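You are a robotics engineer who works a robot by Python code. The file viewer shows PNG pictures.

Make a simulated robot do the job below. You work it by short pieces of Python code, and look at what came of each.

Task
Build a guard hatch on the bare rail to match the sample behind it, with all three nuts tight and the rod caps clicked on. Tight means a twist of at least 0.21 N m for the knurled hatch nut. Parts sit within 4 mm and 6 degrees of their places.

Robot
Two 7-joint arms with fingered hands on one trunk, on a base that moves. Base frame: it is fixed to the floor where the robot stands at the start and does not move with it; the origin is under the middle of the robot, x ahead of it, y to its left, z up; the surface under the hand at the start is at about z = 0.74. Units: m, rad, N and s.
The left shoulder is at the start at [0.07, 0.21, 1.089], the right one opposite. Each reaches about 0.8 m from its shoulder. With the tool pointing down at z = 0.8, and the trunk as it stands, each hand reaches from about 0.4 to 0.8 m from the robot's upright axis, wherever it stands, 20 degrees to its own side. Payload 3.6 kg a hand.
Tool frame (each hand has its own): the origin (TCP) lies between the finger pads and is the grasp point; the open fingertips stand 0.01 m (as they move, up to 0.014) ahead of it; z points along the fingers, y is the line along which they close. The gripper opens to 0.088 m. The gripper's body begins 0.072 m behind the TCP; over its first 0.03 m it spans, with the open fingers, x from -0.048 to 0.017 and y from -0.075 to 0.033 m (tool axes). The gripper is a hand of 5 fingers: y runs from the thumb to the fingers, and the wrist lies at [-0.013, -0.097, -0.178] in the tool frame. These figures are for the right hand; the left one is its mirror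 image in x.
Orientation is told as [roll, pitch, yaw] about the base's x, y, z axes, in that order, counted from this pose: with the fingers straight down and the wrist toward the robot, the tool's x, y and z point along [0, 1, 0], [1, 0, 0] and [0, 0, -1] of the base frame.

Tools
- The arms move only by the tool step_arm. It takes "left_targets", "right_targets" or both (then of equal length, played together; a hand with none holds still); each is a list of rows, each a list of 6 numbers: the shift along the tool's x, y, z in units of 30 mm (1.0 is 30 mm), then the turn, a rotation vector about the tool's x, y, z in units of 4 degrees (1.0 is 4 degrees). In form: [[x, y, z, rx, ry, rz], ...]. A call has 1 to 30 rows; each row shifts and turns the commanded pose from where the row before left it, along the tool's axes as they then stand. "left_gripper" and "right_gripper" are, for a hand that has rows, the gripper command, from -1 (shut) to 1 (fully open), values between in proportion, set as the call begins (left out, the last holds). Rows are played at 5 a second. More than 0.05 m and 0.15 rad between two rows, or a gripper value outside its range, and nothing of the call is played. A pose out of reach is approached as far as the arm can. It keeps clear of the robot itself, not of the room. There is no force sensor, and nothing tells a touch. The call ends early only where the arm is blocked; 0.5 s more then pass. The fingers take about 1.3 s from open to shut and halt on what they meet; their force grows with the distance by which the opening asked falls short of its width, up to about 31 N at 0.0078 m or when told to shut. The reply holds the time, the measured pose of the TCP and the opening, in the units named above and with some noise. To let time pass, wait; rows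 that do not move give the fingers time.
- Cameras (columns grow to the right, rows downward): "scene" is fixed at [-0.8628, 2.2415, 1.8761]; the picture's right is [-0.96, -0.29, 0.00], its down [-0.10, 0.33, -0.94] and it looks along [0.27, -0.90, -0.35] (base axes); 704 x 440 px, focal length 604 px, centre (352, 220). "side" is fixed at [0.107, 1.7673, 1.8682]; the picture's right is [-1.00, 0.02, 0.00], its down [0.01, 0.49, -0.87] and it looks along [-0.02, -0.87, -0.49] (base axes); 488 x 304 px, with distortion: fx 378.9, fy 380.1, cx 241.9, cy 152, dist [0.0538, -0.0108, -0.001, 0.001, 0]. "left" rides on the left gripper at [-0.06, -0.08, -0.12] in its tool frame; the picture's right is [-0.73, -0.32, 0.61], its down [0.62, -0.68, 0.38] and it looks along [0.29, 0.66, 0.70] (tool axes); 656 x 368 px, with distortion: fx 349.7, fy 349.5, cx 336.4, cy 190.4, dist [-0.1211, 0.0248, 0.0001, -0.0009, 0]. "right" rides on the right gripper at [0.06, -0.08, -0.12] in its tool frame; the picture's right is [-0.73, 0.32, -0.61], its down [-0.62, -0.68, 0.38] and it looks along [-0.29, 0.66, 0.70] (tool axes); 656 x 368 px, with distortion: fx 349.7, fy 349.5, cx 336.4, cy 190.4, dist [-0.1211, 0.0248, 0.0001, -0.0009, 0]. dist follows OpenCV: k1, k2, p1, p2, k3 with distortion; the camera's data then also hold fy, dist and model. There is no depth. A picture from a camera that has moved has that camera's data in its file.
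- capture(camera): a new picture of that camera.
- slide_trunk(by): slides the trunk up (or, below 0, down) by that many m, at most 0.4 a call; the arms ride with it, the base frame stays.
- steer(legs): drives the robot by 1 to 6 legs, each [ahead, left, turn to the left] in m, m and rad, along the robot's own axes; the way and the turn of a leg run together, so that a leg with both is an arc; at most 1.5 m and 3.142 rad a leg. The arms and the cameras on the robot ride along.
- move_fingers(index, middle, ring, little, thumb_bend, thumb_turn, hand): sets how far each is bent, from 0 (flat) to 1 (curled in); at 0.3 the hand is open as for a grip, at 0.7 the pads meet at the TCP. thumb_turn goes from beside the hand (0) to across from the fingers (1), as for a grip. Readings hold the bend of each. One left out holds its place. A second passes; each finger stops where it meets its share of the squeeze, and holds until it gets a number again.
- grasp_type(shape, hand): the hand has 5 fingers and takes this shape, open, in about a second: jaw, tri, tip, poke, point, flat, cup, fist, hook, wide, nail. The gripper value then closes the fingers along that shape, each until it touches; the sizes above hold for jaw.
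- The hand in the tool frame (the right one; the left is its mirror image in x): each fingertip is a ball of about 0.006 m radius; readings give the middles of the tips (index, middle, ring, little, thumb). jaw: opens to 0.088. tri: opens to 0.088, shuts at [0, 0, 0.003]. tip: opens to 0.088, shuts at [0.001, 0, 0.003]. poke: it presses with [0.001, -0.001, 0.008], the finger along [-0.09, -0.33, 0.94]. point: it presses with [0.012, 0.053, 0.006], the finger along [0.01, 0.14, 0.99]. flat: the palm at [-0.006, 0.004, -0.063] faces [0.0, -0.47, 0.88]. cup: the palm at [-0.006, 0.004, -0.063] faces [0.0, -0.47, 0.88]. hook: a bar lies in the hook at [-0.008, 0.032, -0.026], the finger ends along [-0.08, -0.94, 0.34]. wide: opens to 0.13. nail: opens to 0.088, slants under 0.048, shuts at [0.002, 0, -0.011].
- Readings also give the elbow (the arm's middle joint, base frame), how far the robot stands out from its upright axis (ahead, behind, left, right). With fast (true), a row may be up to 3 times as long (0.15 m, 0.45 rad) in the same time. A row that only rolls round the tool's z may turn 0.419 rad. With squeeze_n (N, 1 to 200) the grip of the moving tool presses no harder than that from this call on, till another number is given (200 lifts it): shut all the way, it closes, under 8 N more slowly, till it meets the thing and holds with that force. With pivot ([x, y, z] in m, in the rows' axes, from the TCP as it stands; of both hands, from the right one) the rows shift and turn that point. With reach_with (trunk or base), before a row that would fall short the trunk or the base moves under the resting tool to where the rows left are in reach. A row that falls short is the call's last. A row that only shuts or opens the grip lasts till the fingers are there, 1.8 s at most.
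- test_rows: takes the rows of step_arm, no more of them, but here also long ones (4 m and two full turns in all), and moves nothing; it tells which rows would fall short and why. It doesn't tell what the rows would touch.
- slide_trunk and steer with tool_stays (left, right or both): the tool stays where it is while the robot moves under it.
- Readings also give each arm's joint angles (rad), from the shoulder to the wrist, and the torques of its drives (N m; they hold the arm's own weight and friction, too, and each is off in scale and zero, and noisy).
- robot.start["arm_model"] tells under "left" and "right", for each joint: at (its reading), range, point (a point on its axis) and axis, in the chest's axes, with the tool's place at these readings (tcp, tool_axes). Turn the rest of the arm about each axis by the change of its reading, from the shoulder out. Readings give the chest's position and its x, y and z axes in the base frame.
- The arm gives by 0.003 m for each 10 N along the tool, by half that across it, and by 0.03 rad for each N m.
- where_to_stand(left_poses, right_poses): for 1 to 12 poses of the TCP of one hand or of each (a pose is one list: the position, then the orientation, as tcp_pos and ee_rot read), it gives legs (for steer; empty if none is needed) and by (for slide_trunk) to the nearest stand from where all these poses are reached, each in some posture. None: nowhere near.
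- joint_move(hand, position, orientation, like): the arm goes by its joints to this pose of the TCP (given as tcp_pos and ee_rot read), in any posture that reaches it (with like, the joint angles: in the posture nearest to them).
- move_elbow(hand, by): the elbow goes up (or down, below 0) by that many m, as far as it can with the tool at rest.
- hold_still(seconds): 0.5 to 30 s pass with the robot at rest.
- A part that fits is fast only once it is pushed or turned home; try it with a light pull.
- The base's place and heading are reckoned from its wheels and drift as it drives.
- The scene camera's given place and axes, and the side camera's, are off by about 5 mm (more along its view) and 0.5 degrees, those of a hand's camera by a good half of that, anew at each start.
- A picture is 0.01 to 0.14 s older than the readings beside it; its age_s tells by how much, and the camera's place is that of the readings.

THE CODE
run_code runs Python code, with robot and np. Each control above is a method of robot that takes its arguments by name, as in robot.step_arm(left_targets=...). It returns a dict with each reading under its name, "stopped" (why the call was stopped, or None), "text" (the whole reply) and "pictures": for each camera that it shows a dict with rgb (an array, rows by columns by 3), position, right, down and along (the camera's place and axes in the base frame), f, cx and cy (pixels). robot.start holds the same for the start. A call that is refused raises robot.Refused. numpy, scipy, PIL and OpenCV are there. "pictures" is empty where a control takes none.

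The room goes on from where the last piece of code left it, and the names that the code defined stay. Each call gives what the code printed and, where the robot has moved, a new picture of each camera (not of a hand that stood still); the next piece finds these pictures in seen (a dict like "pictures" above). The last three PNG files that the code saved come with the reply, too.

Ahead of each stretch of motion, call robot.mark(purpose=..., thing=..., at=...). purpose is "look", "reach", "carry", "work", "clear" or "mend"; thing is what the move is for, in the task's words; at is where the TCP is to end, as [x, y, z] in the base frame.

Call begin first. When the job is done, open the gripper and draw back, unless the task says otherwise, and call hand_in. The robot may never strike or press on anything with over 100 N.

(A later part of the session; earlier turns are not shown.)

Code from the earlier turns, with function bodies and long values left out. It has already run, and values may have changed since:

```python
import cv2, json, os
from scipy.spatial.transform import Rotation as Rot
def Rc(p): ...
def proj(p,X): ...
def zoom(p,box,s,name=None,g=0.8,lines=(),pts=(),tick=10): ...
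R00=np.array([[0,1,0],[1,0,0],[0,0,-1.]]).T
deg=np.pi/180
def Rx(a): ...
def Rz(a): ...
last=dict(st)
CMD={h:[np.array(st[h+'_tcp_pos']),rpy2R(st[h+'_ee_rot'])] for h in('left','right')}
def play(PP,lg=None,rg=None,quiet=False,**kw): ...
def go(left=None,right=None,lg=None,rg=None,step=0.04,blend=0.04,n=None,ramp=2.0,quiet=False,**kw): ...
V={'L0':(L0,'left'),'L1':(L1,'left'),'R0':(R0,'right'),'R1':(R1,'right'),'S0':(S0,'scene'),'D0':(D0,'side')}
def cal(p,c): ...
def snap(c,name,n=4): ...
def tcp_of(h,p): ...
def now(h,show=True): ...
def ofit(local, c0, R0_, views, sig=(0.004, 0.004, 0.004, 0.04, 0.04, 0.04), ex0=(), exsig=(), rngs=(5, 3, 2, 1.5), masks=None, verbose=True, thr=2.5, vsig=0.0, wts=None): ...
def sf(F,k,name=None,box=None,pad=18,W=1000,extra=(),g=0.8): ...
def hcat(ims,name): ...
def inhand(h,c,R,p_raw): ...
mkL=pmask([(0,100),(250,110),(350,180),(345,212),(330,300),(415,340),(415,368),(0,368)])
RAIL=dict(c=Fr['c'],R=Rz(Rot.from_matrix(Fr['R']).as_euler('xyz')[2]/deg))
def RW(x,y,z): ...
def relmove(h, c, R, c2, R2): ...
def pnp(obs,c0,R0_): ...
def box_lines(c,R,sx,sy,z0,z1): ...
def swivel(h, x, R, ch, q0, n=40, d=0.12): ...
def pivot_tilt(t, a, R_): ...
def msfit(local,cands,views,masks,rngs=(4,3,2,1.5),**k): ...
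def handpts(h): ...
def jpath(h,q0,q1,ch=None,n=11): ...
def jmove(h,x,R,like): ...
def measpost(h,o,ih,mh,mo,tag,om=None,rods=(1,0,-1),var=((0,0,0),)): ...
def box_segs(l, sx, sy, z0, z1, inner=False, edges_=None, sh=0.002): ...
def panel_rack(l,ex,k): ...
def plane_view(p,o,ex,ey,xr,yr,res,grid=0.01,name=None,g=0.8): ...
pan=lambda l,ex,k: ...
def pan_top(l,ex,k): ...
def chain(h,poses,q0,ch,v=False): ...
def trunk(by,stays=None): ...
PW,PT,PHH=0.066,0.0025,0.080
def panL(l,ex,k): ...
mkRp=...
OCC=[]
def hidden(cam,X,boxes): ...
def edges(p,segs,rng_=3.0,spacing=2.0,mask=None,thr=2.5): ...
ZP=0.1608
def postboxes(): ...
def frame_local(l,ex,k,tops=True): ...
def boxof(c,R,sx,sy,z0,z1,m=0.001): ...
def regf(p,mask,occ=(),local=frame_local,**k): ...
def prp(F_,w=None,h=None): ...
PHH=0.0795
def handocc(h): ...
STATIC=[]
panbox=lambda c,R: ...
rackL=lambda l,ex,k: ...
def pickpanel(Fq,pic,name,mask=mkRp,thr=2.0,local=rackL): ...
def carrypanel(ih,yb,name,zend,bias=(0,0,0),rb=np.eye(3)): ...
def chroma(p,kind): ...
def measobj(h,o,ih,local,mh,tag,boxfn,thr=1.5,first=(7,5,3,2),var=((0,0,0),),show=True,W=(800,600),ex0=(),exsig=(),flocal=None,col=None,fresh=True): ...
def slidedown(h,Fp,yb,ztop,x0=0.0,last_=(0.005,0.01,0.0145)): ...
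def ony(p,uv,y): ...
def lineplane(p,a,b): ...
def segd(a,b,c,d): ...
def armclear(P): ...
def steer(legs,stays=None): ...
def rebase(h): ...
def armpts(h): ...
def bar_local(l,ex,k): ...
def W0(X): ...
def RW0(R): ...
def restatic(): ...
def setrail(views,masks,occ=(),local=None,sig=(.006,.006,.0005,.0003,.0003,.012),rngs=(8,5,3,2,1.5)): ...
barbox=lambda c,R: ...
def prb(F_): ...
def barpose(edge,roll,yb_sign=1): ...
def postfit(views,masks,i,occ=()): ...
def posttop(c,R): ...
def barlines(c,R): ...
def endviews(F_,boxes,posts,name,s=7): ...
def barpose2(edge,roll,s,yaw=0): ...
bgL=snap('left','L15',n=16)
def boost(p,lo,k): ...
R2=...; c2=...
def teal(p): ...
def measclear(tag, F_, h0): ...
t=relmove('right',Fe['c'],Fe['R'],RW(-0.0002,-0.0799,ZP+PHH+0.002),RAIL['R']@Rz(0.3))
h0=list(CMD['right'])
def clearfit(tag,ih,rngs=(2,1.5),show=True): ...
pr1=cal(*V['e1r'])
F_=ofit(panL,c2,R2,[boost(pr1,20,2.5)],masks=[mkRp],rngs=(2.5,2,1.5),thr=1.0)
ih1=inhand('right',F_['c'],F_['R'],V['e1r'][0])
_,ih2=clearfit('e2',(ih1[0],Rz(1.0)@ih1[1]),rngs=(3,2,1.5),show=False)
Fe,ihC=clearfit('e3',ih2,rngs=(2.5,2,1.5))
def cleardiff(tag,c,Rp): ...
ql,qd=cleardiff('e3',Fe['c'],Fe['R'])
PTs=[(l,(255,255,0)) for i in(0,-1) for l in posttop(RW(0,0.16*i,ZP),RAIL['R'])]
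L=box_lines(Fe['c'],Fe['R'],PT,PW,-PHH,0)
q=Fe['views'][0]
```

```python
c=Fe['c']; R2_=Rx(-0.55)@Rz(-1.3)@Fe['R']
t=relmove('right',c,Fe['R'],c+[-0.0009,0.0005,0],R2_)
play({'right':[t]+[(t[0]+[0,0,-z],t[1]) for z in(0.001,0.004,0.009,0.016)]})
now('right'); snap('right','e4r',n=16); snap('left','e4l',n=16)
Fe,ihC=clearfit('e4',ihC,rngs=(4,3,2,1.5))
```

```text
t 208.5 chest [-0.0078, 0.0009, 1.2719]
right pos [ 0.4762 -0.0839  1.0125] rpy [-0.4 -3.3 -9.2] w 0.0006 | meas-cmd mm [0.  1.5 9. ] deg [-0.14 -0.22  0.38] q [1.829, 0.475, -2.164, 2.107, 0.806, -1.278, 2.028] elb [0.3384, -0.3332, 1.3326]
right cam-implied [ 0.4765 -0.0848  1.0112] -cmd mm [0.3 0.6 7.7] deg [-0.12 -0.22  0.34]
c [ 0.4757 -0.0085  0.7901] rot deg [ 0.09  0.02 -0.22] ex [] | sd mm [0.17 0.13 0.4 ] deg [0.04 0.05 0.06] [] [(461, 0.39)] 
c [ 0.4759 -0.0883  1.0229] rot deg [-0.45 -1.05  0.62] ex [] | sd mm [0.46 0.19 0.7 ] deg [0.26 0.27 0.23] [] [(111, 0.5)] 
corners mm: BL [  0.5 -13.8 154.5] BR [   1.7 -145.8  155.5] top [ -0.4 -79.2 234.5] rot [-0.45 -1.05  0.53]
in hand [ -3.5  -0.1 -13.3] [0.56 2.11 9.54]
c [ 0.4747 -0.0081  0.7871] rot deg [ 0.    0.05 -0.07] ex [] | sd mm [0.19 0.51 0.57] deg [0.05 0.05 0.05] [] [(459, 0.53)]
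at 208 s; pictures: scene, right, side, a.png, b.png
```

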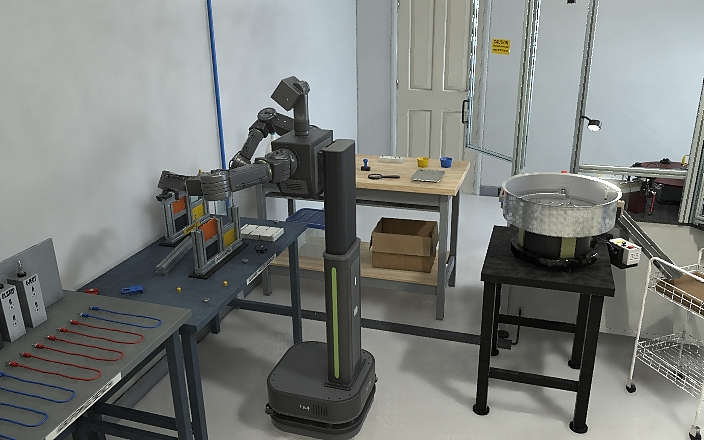

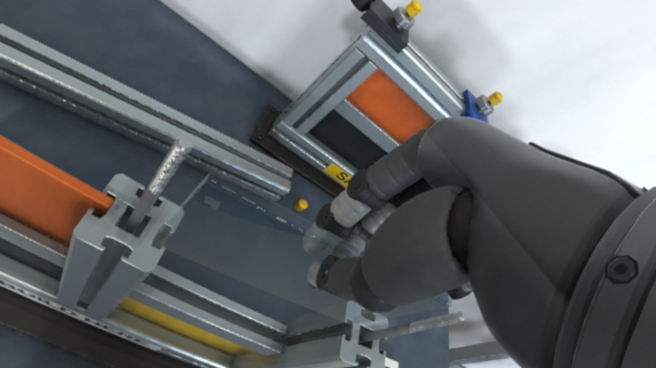

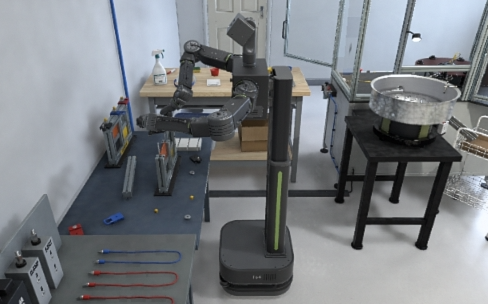

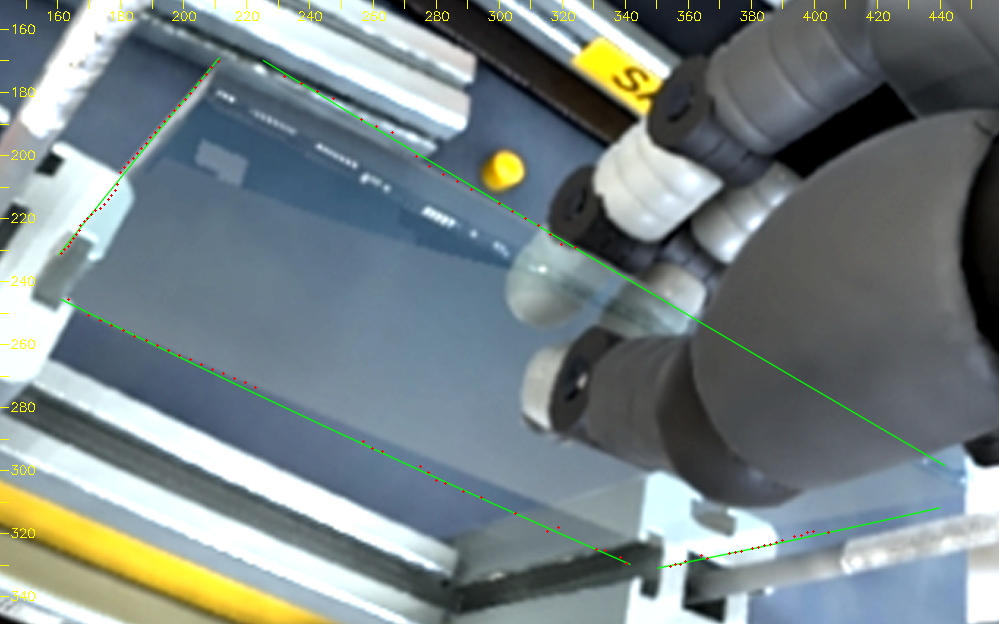

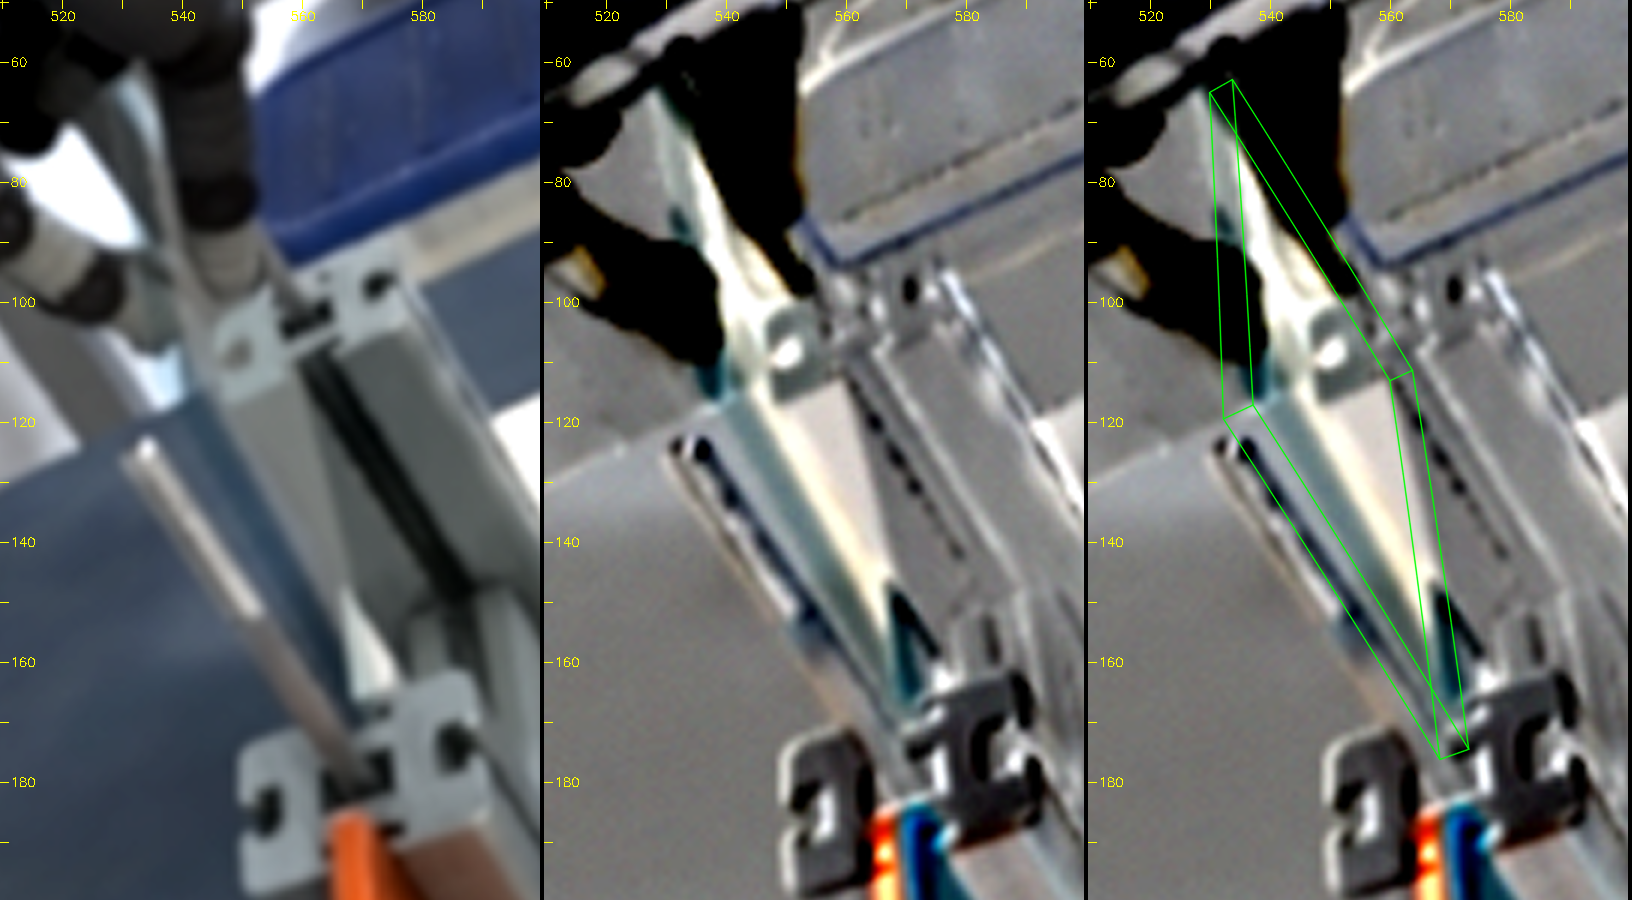

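```python
print(last['right_joint torques'])
robot.mark(purpose='mend',thing='clear panel',at=(CMD['right'][0]+[0,0,0.017]).tolist())
x,R=CMD['right']
play({'right':[(x+[0,0,0.009],R),(x+[0,0,0.017],R)]}); print(last['right_joint torques'])
now('right'); pr=snap('right','e5r',n=16); snap('left','e5l',n=16)
zoom(boost(pr,40,2.2),(130,140,470,368),3.6,'c.png',g=1.0)
Fe,ihC2=clearfit('e5',ihC,rngs=(5,3,2,1.5))
```

```text
[1.84, -0.9, -2.91, 0.19, 1.7, 0.36, -0.17]
t 209.5 chest [-0.004, -0.0, 1.2732]
right pos [ 0.4753 -0.0854  1.0185] rpy [-0.5 -2.9 -9.2] w 0.0001 | meas-cmd mm [-0.9 -0.  -2. ] deg [-0.19  0.19  0.32] q [1.857, 0.48, -2.166, 2.122, 0.833, -1.278, 2.023] elb [0.3347, -0.3331, 1.336]
[8.42, -0.55, 6.43, -0.69, -0.52, -0.13, 0.02]
right cam-implied [ 0.4767 -0.0867  1.018 ] -cmd mm [ 0.5 -1.4 -2.5] deg [-0.23  0.04  0.3 ]
c [ 0.4755 -0.0087  0.7908] rot deg [ 0.06 -0.   -0.25] ex [] | sd mm [0.19 0.14 0.46] deg [0.05 0.05 0.07] [] [(454, 0.43)] 
c [ 0.4766 -0.0903  1.0295] rot deg [ 0.21 -0.55 -0.27] ex [] | sd mm [0.57 0.18 0.75] deg [0.25 0.26 0.22] [] [(114, 0.12)] 
corners mm: BL [  1.6 -14.9 161.8] BR [   0.7 -146.9  161.4] top [  0.4 -81.2 241.1] rot [ 0.21 -0.55 -0.37]
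in hand [ -3.7   0.1 -13.8] [1.25 2.35 8.65]
c [ 0.4747 -0.0084  0.788 ] rot deg [ 0.01  0.06 -0.12] ex [] | sd mm [0.19 0.5  0.57] deg [0.05 0.05 0.05] [] [(475, 0.51)]
at 210 s; pictures: scene, right, side, c.png, a.png, b.png
```

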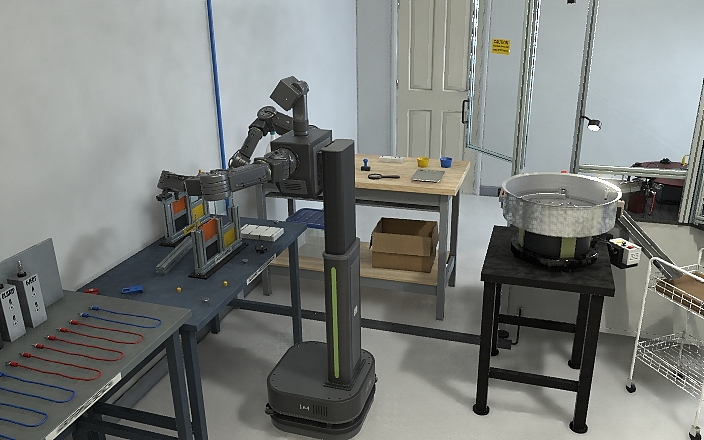

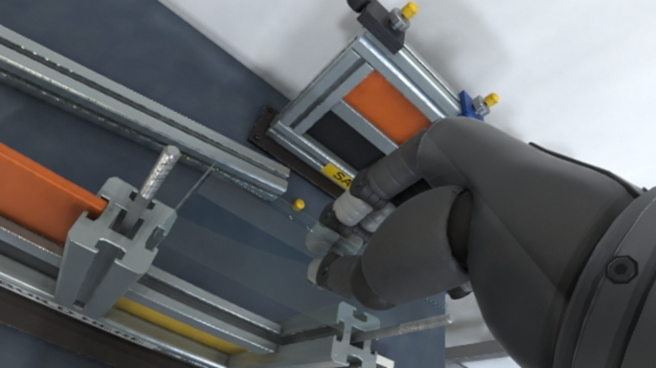

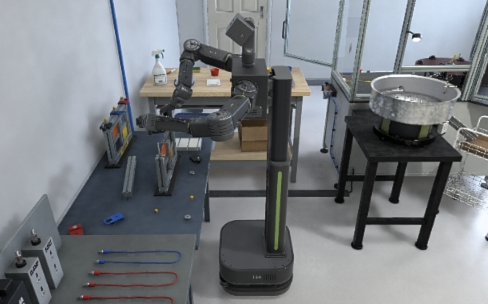

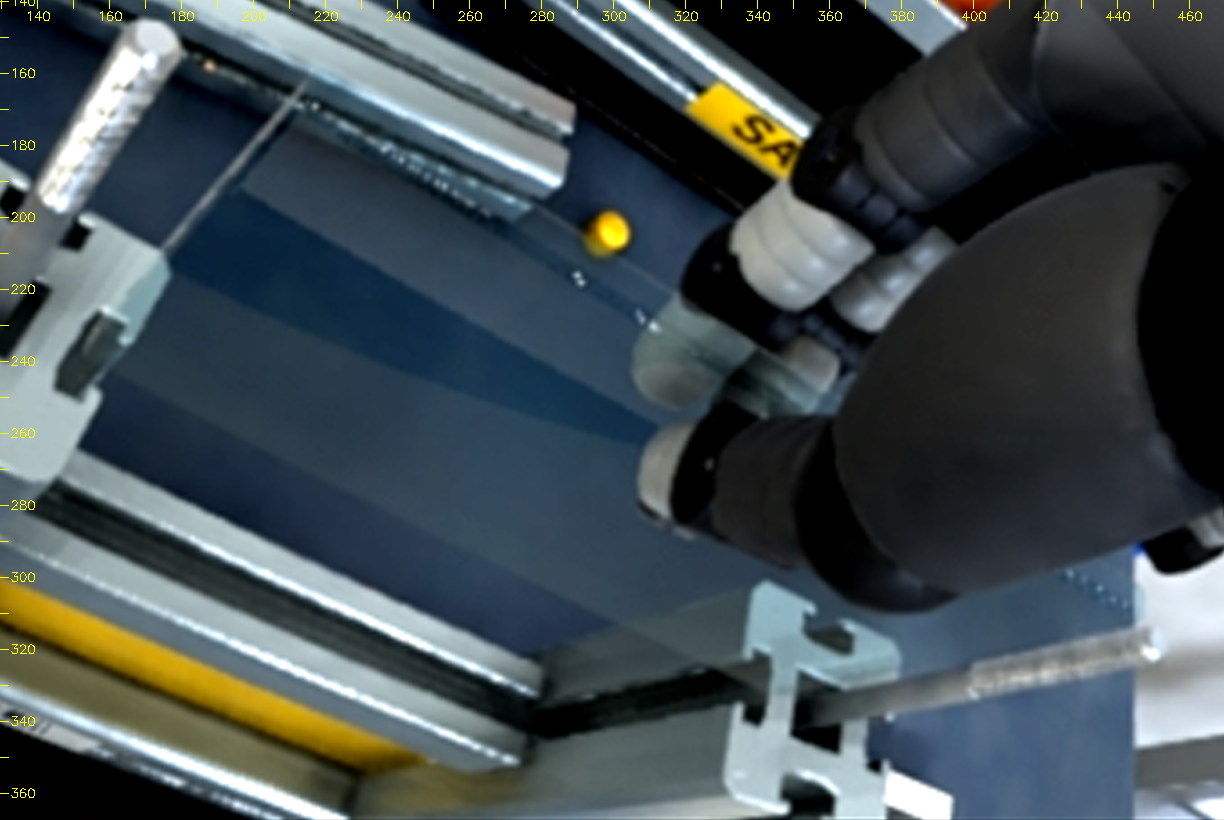

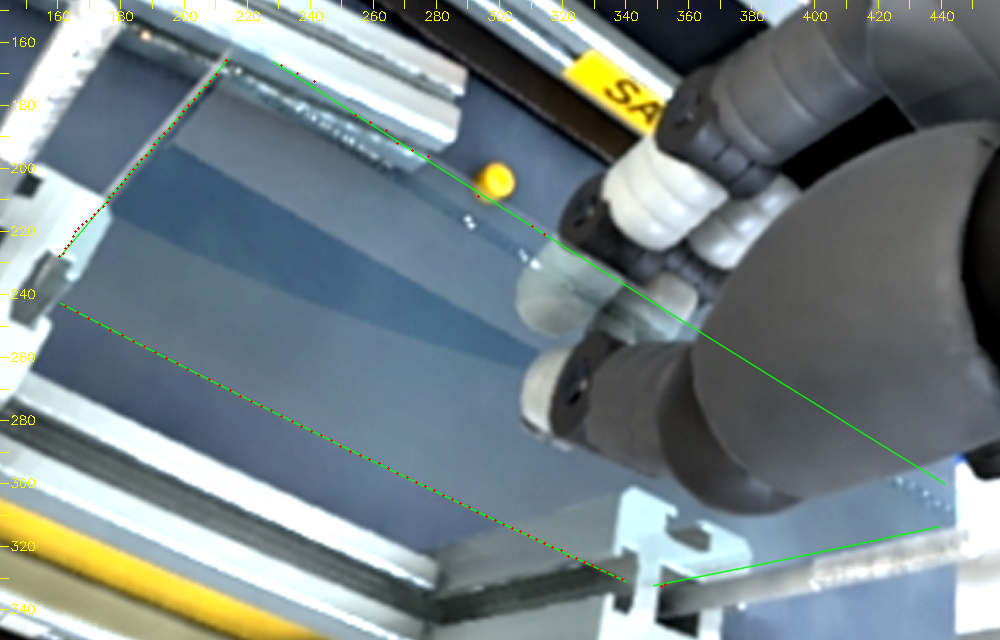

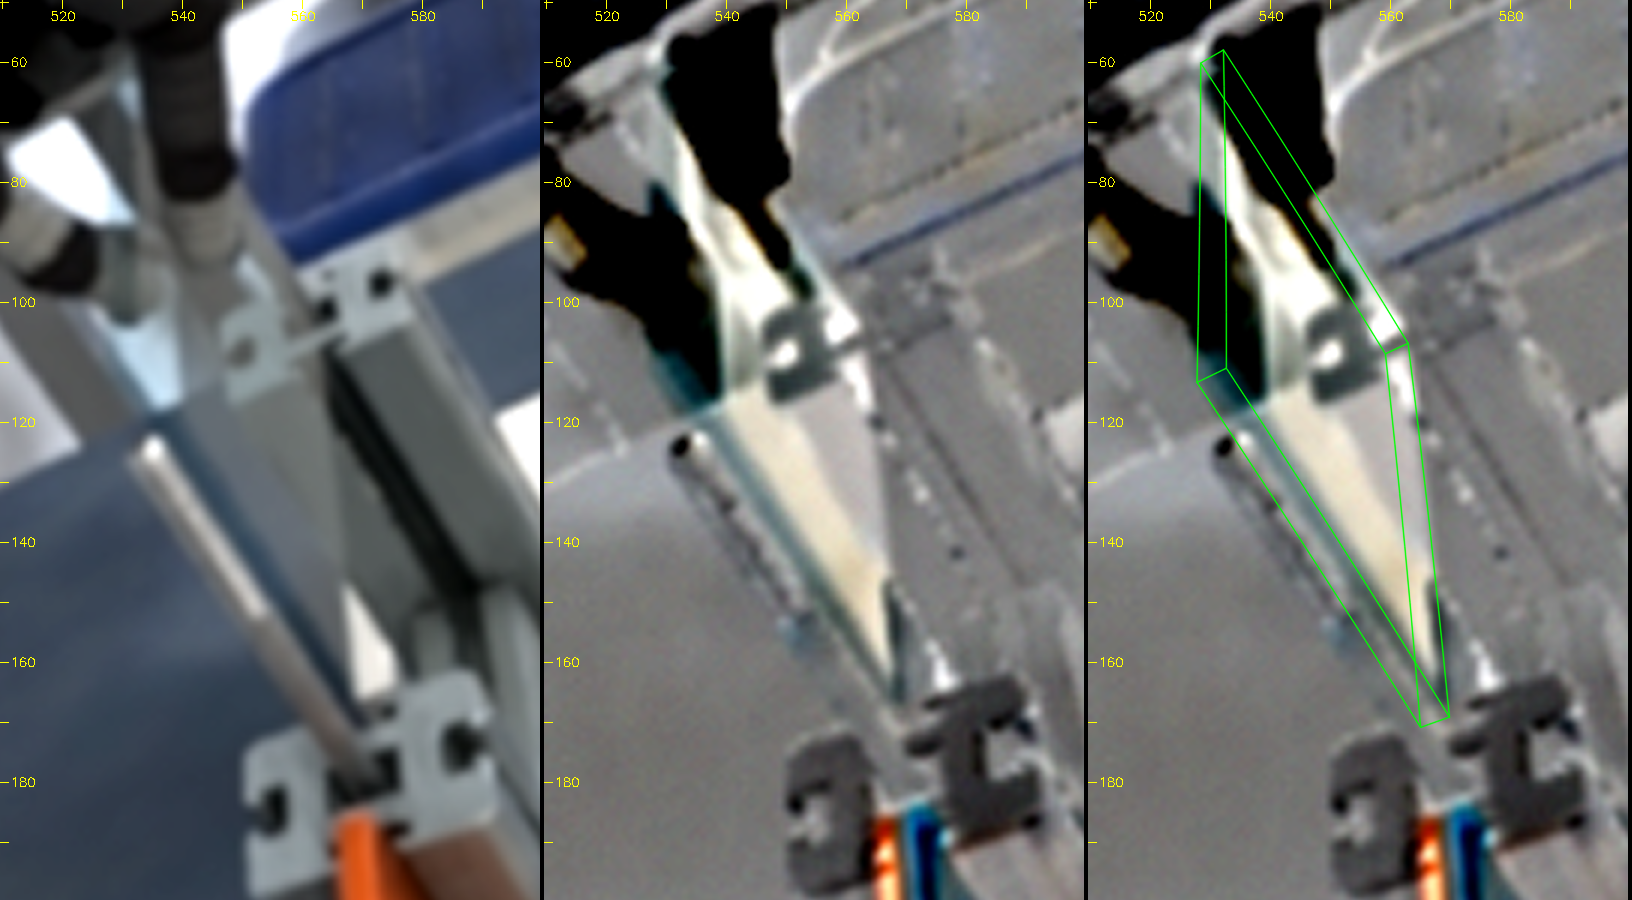

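```python
ihC=ihC2
x,R=CMD['right']
play({'right':[(x+[-0.0013,0.0010,0.0003],R)]})
now('right'); pr=snap('right','e6r',n=16); snap('left','e6l',n=16)
Fe,ihC=clearfit('e6',ihC,rngs=(3,2,1.5))
hcat([zoom(boost(pr,40,2),(125,190,205,270),9,g=1.0),zoom(boost(pr,40,2),(315,290,395,368),9,g=1.0)],'c.png')
```

```text
t 210.1 chest [-0.0039, -0.0001, 1.2733]
right pos [ 0.4752 -0.087   1.0182] rpy [-0.6 -2.9 -9.2] w 0.0001 | meas-cmd mm [ 0.3 -2.6 -2.6] deg [-0.3   0.21  0.31] q [1.857, 0.478, -2.164, 2.128, 0.833, -1.283, 2.026] elb [0.3368, -0.3315, 1.3371]
right cam-implied [ 0.4758 -0.0854  1.0182] -cmd mm [ 0.9 -1.  -2.5] deg [-0.28  0.06  0.27]
c [ 0.4761 -0.0081  0.7911] rot deg [ 0.07 -0.   -0.23] ex [] | sd mm [0.19 0.13 0.45] deg [0.05 0.05 0.07] [] [(417, 0.44)] 
c [ 0.4755 -0.0895  1.0303] rot deg [ 0.42 -0.09 -0.22] ex [] | sd mm [0.55 0.17 0.72] deg [0.24 0.25 0.22] [] [(120, 0.12)] 
corners mm: BL [ -0.3 -13.9 162.8] BR [  -1.  -145.9  161.8] top [ -0.8 -80.5 241.8] rot [ 0.42 -0.09 -0.31]
in hand [ -3.7   0.5 -14.5] [1.53 2.79 8.76]
c [ 0.4744 -0.0082  0.7881] rot deg [ 0.01  0.07 -0.13] ex [] | sd mm [0.19 0.5  0.58] deg [0.05 0.05 0.05] [] [(481, 0.5)]
at 210 s; pictures: scene, side, a.png, b.png, c.png
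```

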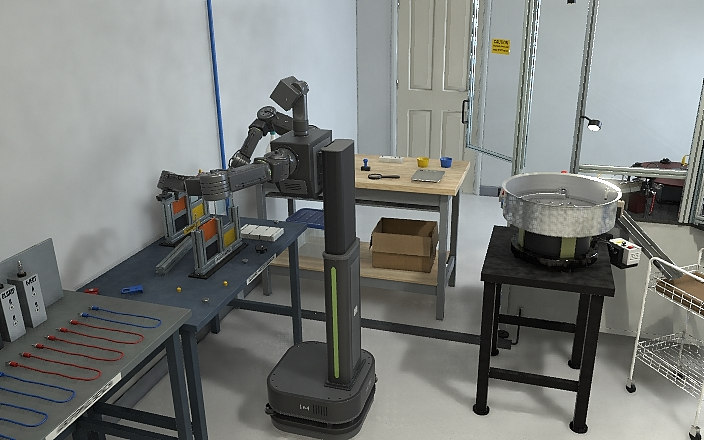

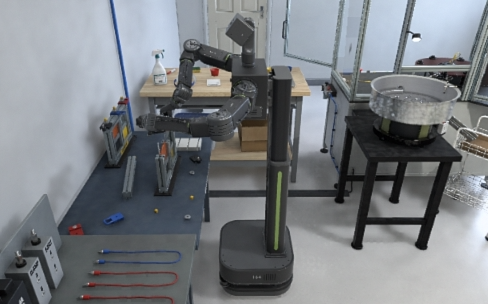

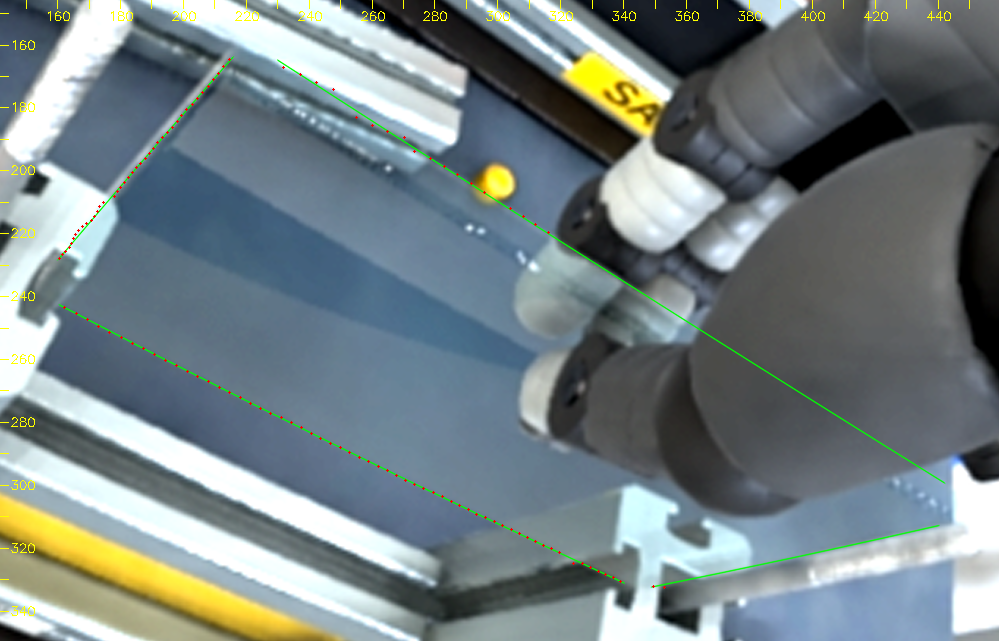

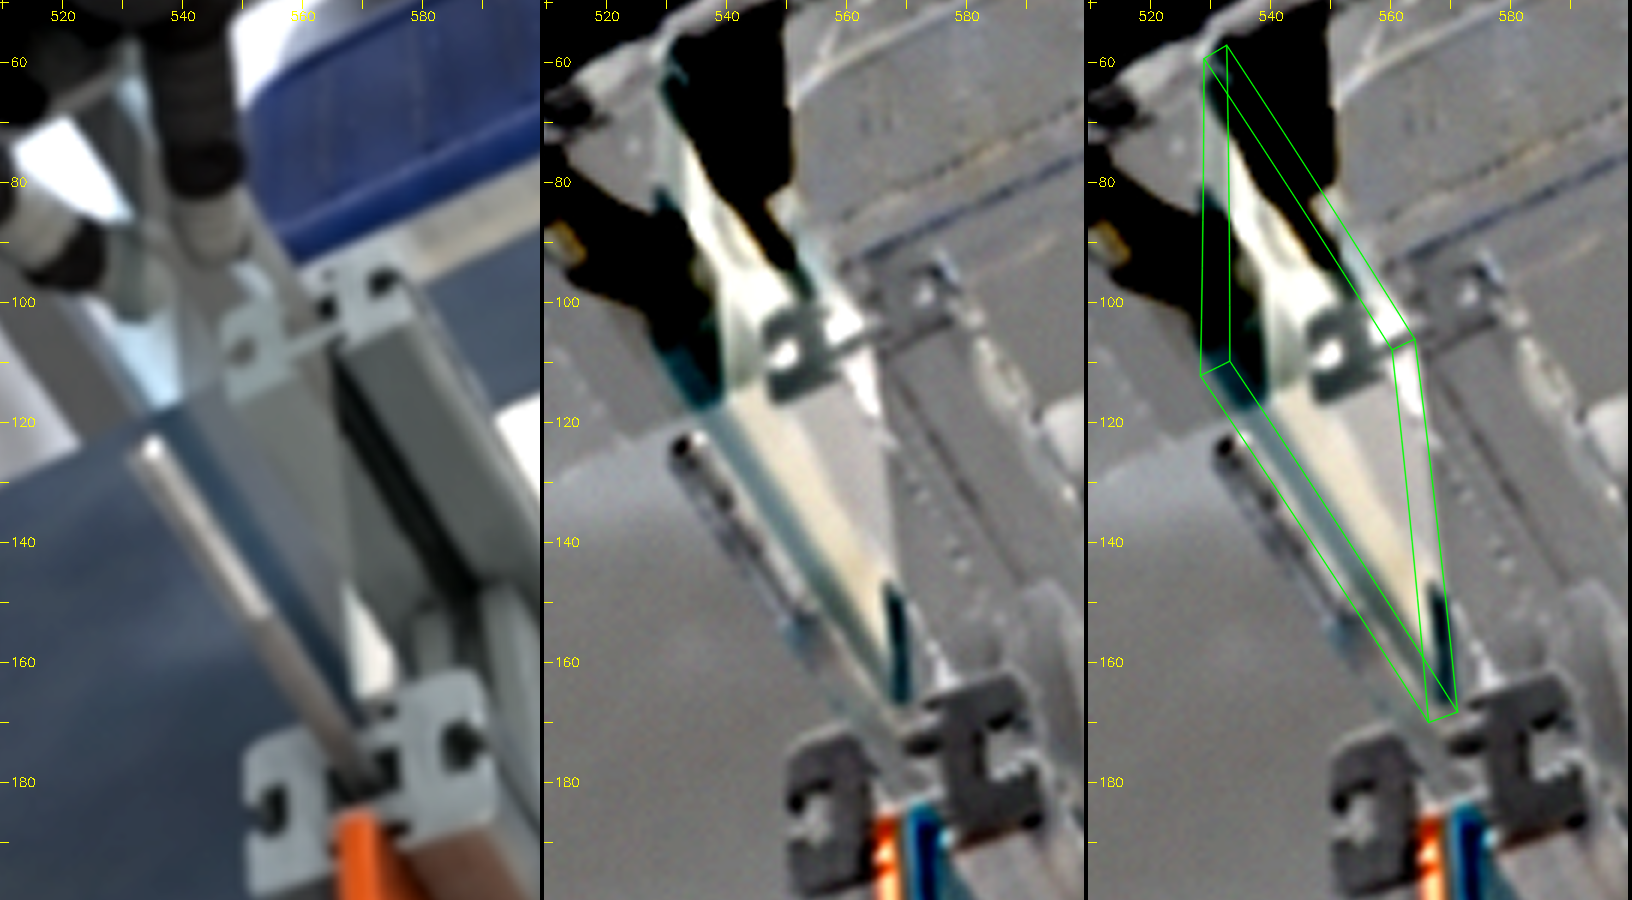

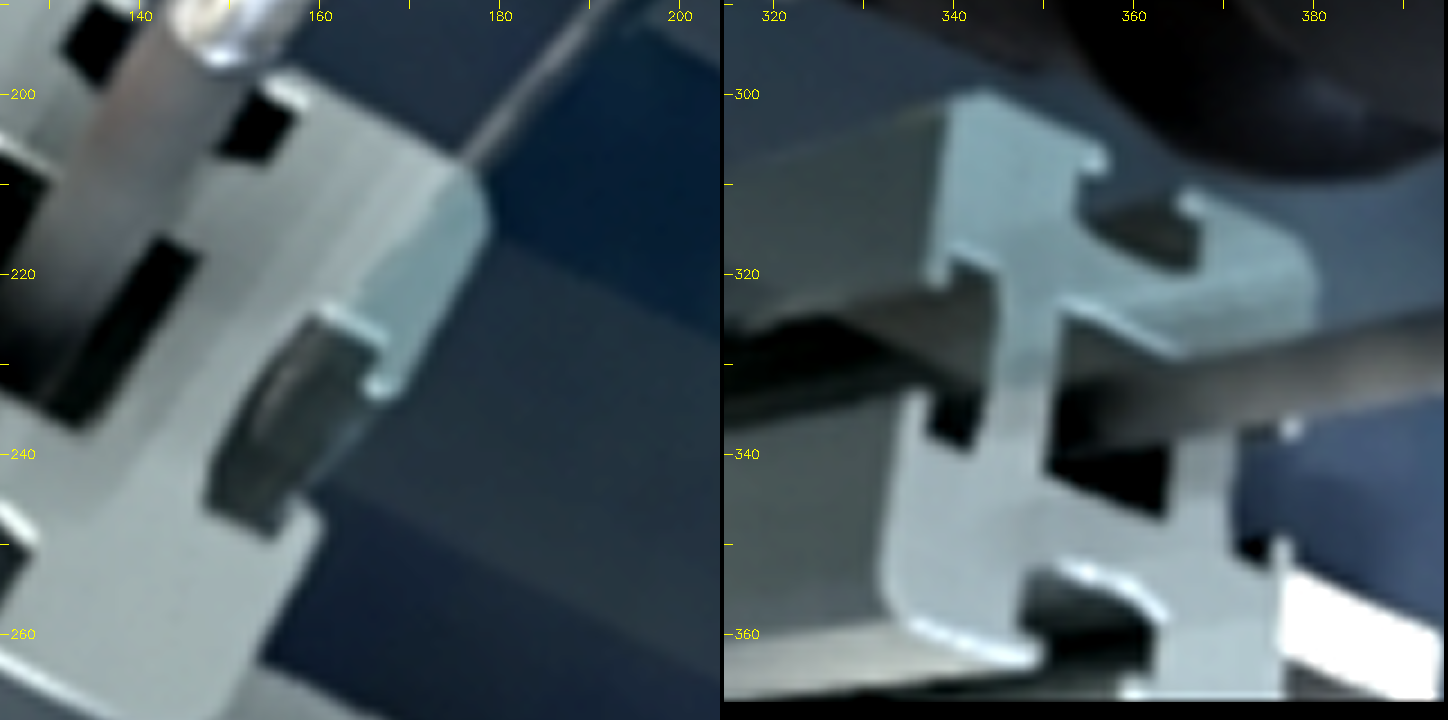

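```python
robot.mark(purpose='carry',thing='clear panel',at=RW(0,-0.08,0.15).tolist())
x,R=CMD['right']
play({'right':[(x+[0.0001,0.0001,-z],R) for z in(0.002,0.0045,0.0075)]}); print(last['right_joint torques'])
now('right'); pr=snap('right','e7r',n=16); snap('left','e7l',n=16)
Fe,ihC=clearfit('e7',ihC,rngs=(3,2,1.5))
hcat([zoom(boost(pr,40,2),(125,180,205,260),9,g=1.0),zoom(boost(pr,40,2),(325,290,405,368),9,g=1.0)],'c.png')
```

```text
t 211.3 chest [-0.0038, -0.0004, 1.2733]
right pos [ 0.4768 -0.0852  1.0113] rpy [-0.5 -2.9 -9.2] w 0.0001 | meas-cmd mm [ 1.8 -0.9 -2. ] deg [-0.2   0.13  0.32] q [1.836, 0.473, -2.169, 2.119, 0.812, -1.283, 2.035] elb [0.3381, -0.332, 1.3344]
[8.16, -0.79, 6.62, -0.44, -0.42, -0.03, 0.06]
right cam-implied [ 0.4753 -0.0862  1.011 ] -cmd mm [ 0.3 -1.9 -2.3] deg [-0.21  0.1   0.22]
c [ 0.4754 -0.0087  0.7909] rot deg [ 0.   -0.01 -0.34] ex [] | sd mm [0.17 0.13 0.36] deg [0.05 0.05 0.07] [] [(397, 0.42)] 
c [ 0.4763 -0.0897  1.0232] rot deg [ 0.77  0.09 -0.5 ] ex [] | sd mm [0.5  0.18 0.65] deg [0.24 0.23 0.2 ] [] [(128, 0.19)] 
corners mm: BL [  0.6 -13.6 156.1] BR [  -0.8 -145.6  154.3] top [  0.  -80.6 234.7] rot [ 0.77  0.09 -0.59]
in hand [ -3.3   0.9 -14.5] [1.72 2.93 8.43]
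c [ 0.4746 -0.0085  0.7877] rot deg [ 0.01  0.07 -0.11] ex [] | sd mm [0.19 0.5  0.58] deg [0.05 0.05 0.05] [] [(463, 0.54)]
at 211 s; pictures: scene, right, side, a.png, b.png, c.png
```

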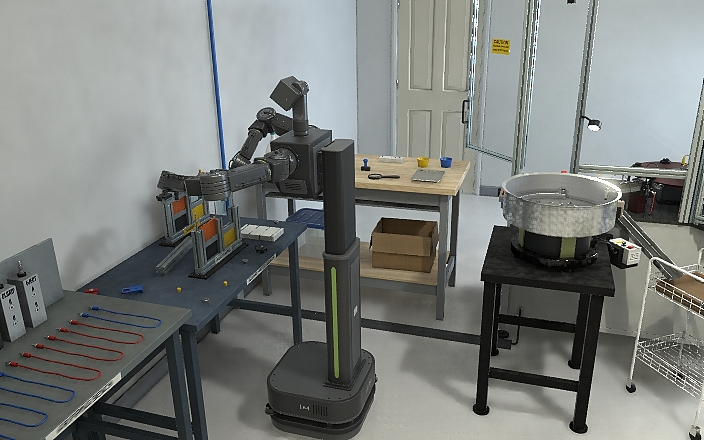

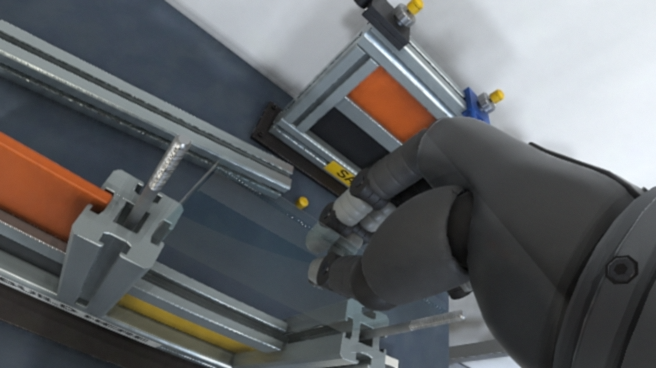

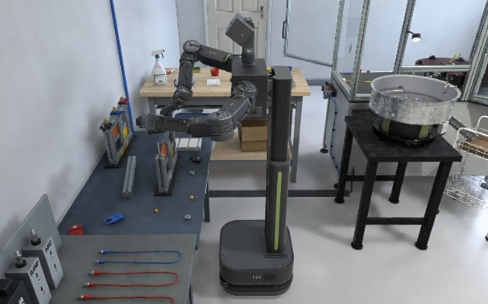

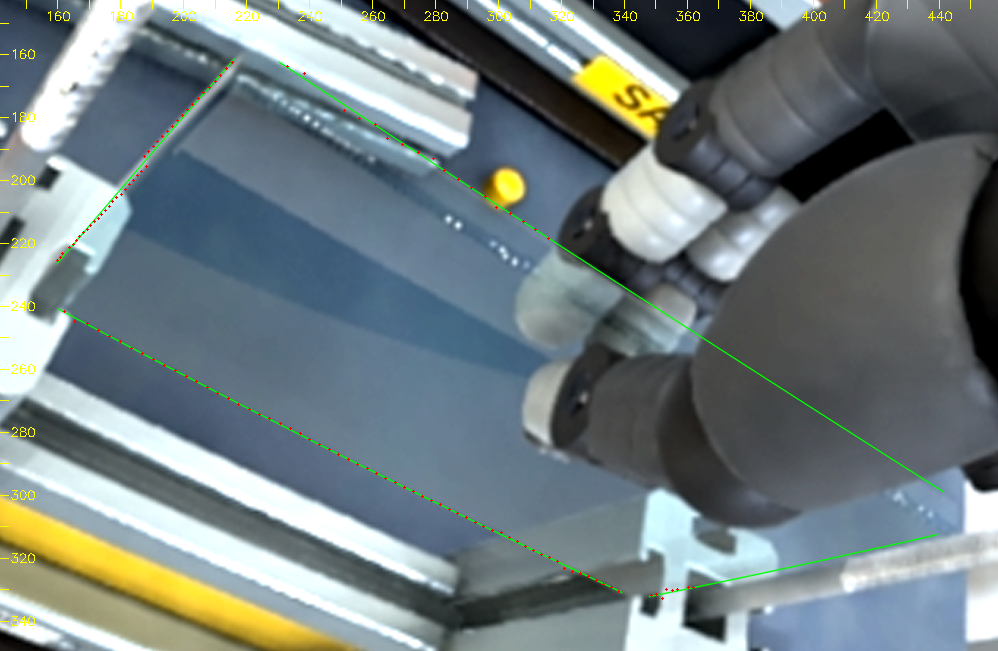

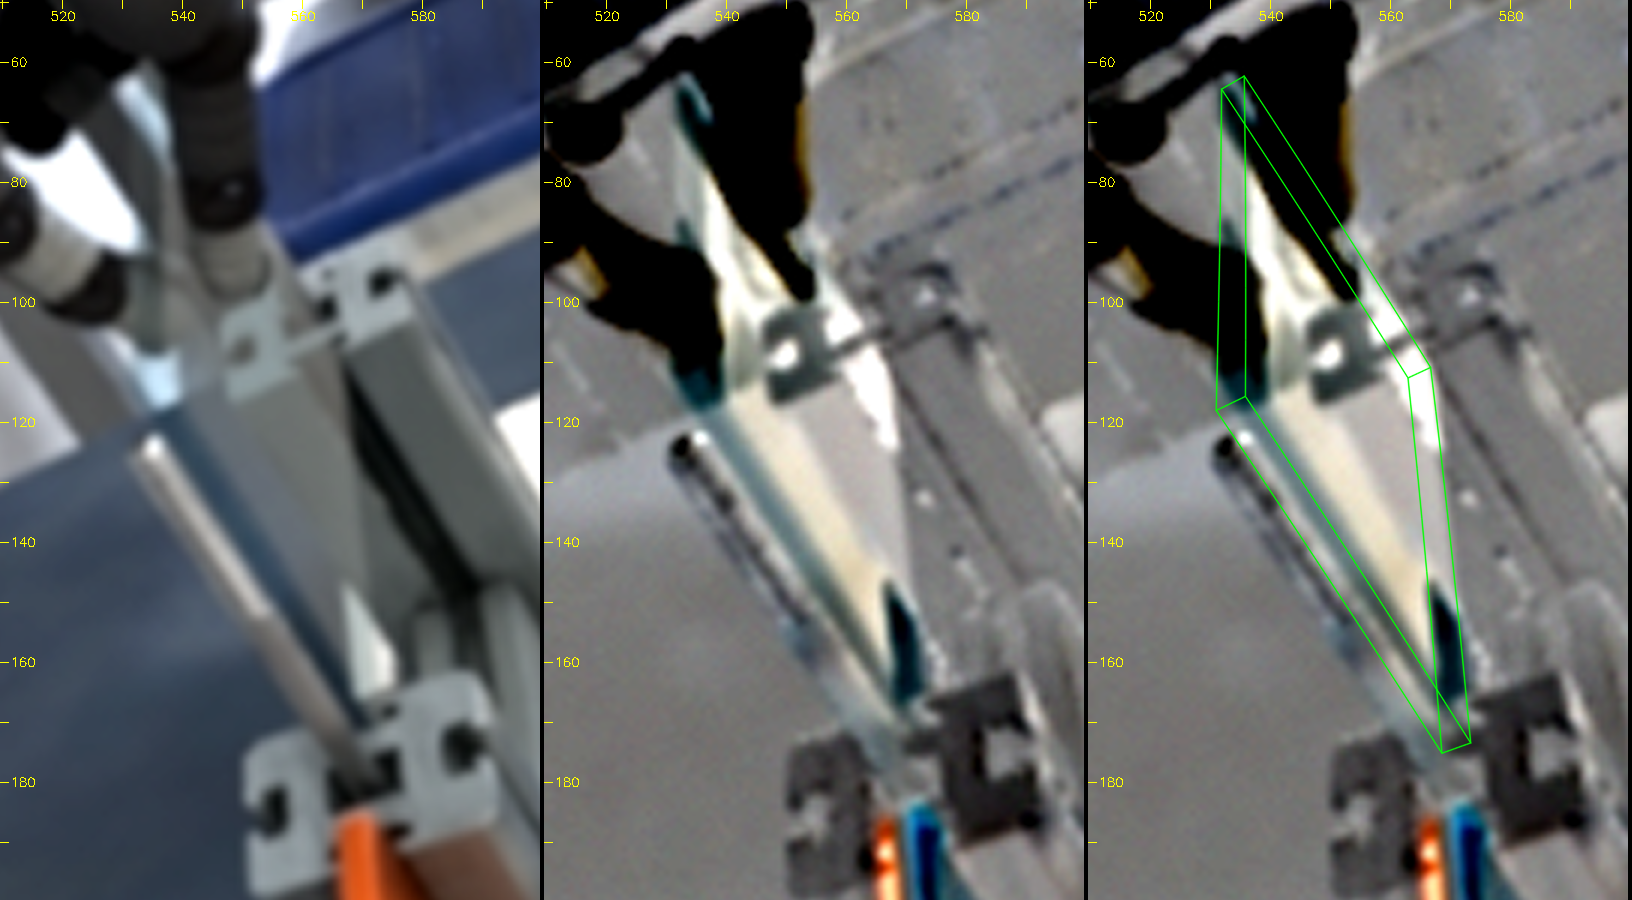

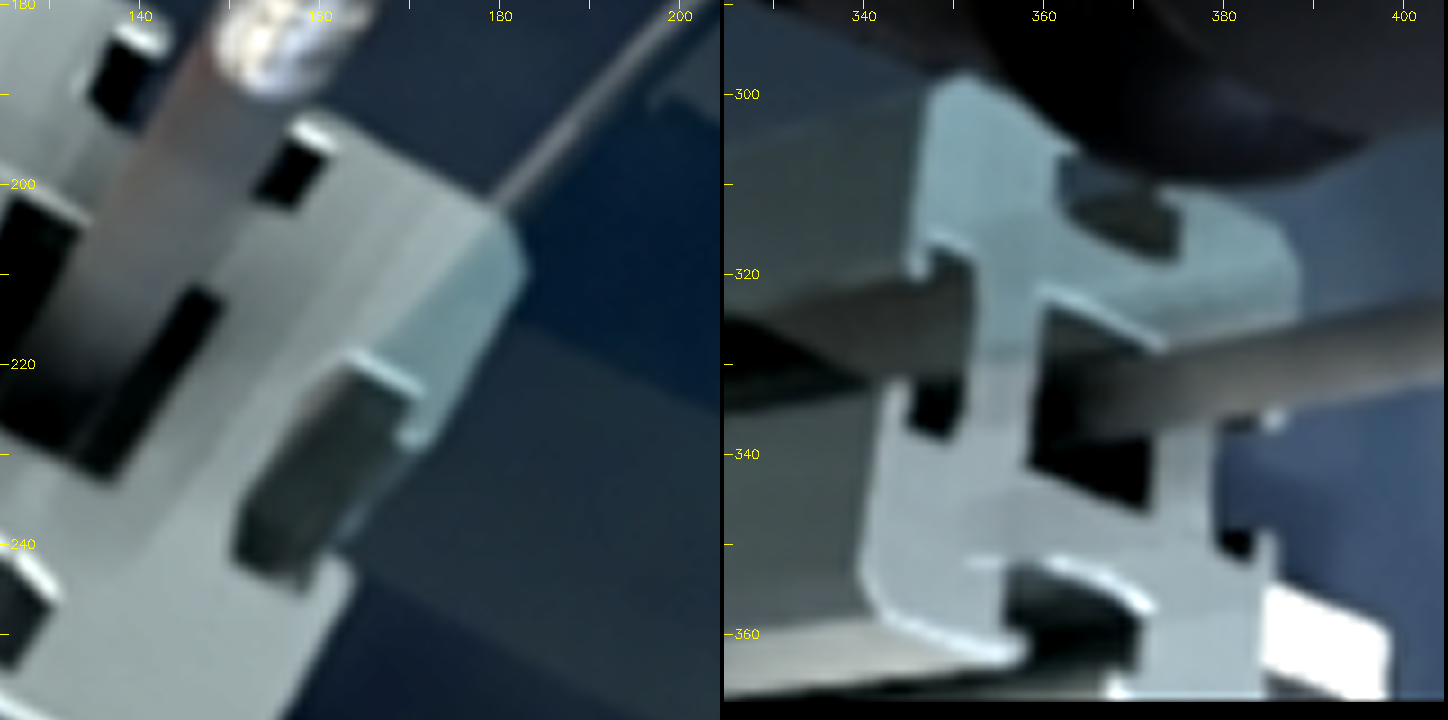

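```python
Fx=dict(c=Fe['c'],R=Rx(-0.25)@Fe['R'])
slidedown('right',Fx,-0.0803,0.1655,x0=-0.0001)
now('right'); pr=snap('right','e8r',n=16); pl=snap('left','e8l',n=8)
x,R=tcp_of('right',V['e8r'][0]); c,Rp=x+R@ihC[0],R@ihC[1]
q,_=regf(pr,mkRp,STATIC); dR=Rc(q).T@Rc(pr); Fe=dict(c=q['position']+dR@(c-pr['position']),R=dR@Rp); prp(Fe)
zoom(boost(q,30,1.8),(130,120,470,368),3.5,'a.png',g=1.0); zoom(boost(q,30,1.8),(130,120,470,368),3.5,'b.png',g=1.0,lines=box_lines(Fe['c'],Fe['R'],PT,PW,-PHH,0))
```

```text
STOPPED: stopped in row 7 (right hand): the arm was blocked; the commanded pose is now the measured one
time_s: 213.4
left_tcp_pos: [0.502, 0.2289, 1.1315]
left_ee_rot: [0.006, -0.523, -1.048]
left_width: 0.0418
left_shape: tri
left_bend: [0.51, 0.51, 0.95, 0.96, 0.52, 1.0]
left_fingertips: [[-0.0074, 0.0263, 0.0027], [0.0076, 0.0275, 0.0028], [0.0213, -0.0059, -0.0463], [0.0312, -0.0071, -0.0523], [0.0006, -0.0284, 0.0028]]
left_joint angles: [1.703, 1.356, -1.829, 1.873, 2.578, -0.571, -1.166]
left_joint torques: [13.34, -0.35, 6.57, 0.59, 0.25, 0.19, 0.08]
left_elbow: [0.1609, 0.504, 1.2751]
right_tcp_pos: [0.4773, -0.0861, 0.9741]
right_ee_rot: [-0.025, -0.064, -0.155]
right_width: 0.0002
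right_shape: tri
right_bend: [0.71, 0.71, 1.0, 1.0, 0.68, 1.0]
right_fingertips: [[0.006, 0.0023, 0.00
t 213.4 chest [-0.0058, -0.0005, 1.2704]
right pos [ 0.4773 -0.0861  0.9741] rpy [-1.4 -3.7 -8.9] w 0.0002 | meas-cmd mm [0. 0. 0.] deg [0. 0. 0.] q [1.749, 0.449, -2.199, 2.068, 0.714, -1.281, 2.059] elb [0.3444, -0.3251, 1.3063]
[8.56, -0.17, 6.03, -0.75, -0.79, 0.06, 0.14]
right cam-implied [ 0.4773 -0.0863  0.9759] -cmd mm [ 0.  -0.2  1.8] deg [ 0.09 -0.06  0.17]
c [ 0.4759 -0.0083  0.7907] rot deg [ 0.09 -0.01 -0.24] ex [] | sd mm [0.17 0.17 0.31] deg [0.05 0.05 0.06] [] [(384, 0.46)] 
corners mm: BL [  2.2 -15.  120.2] BR [   1.9 -147.   120.7] top [  1.3 -80.6 200. ] rot [-0.23 -0.54 -0.13]
at 213 s; pictures: scene, right, side, a.png, b.png
```

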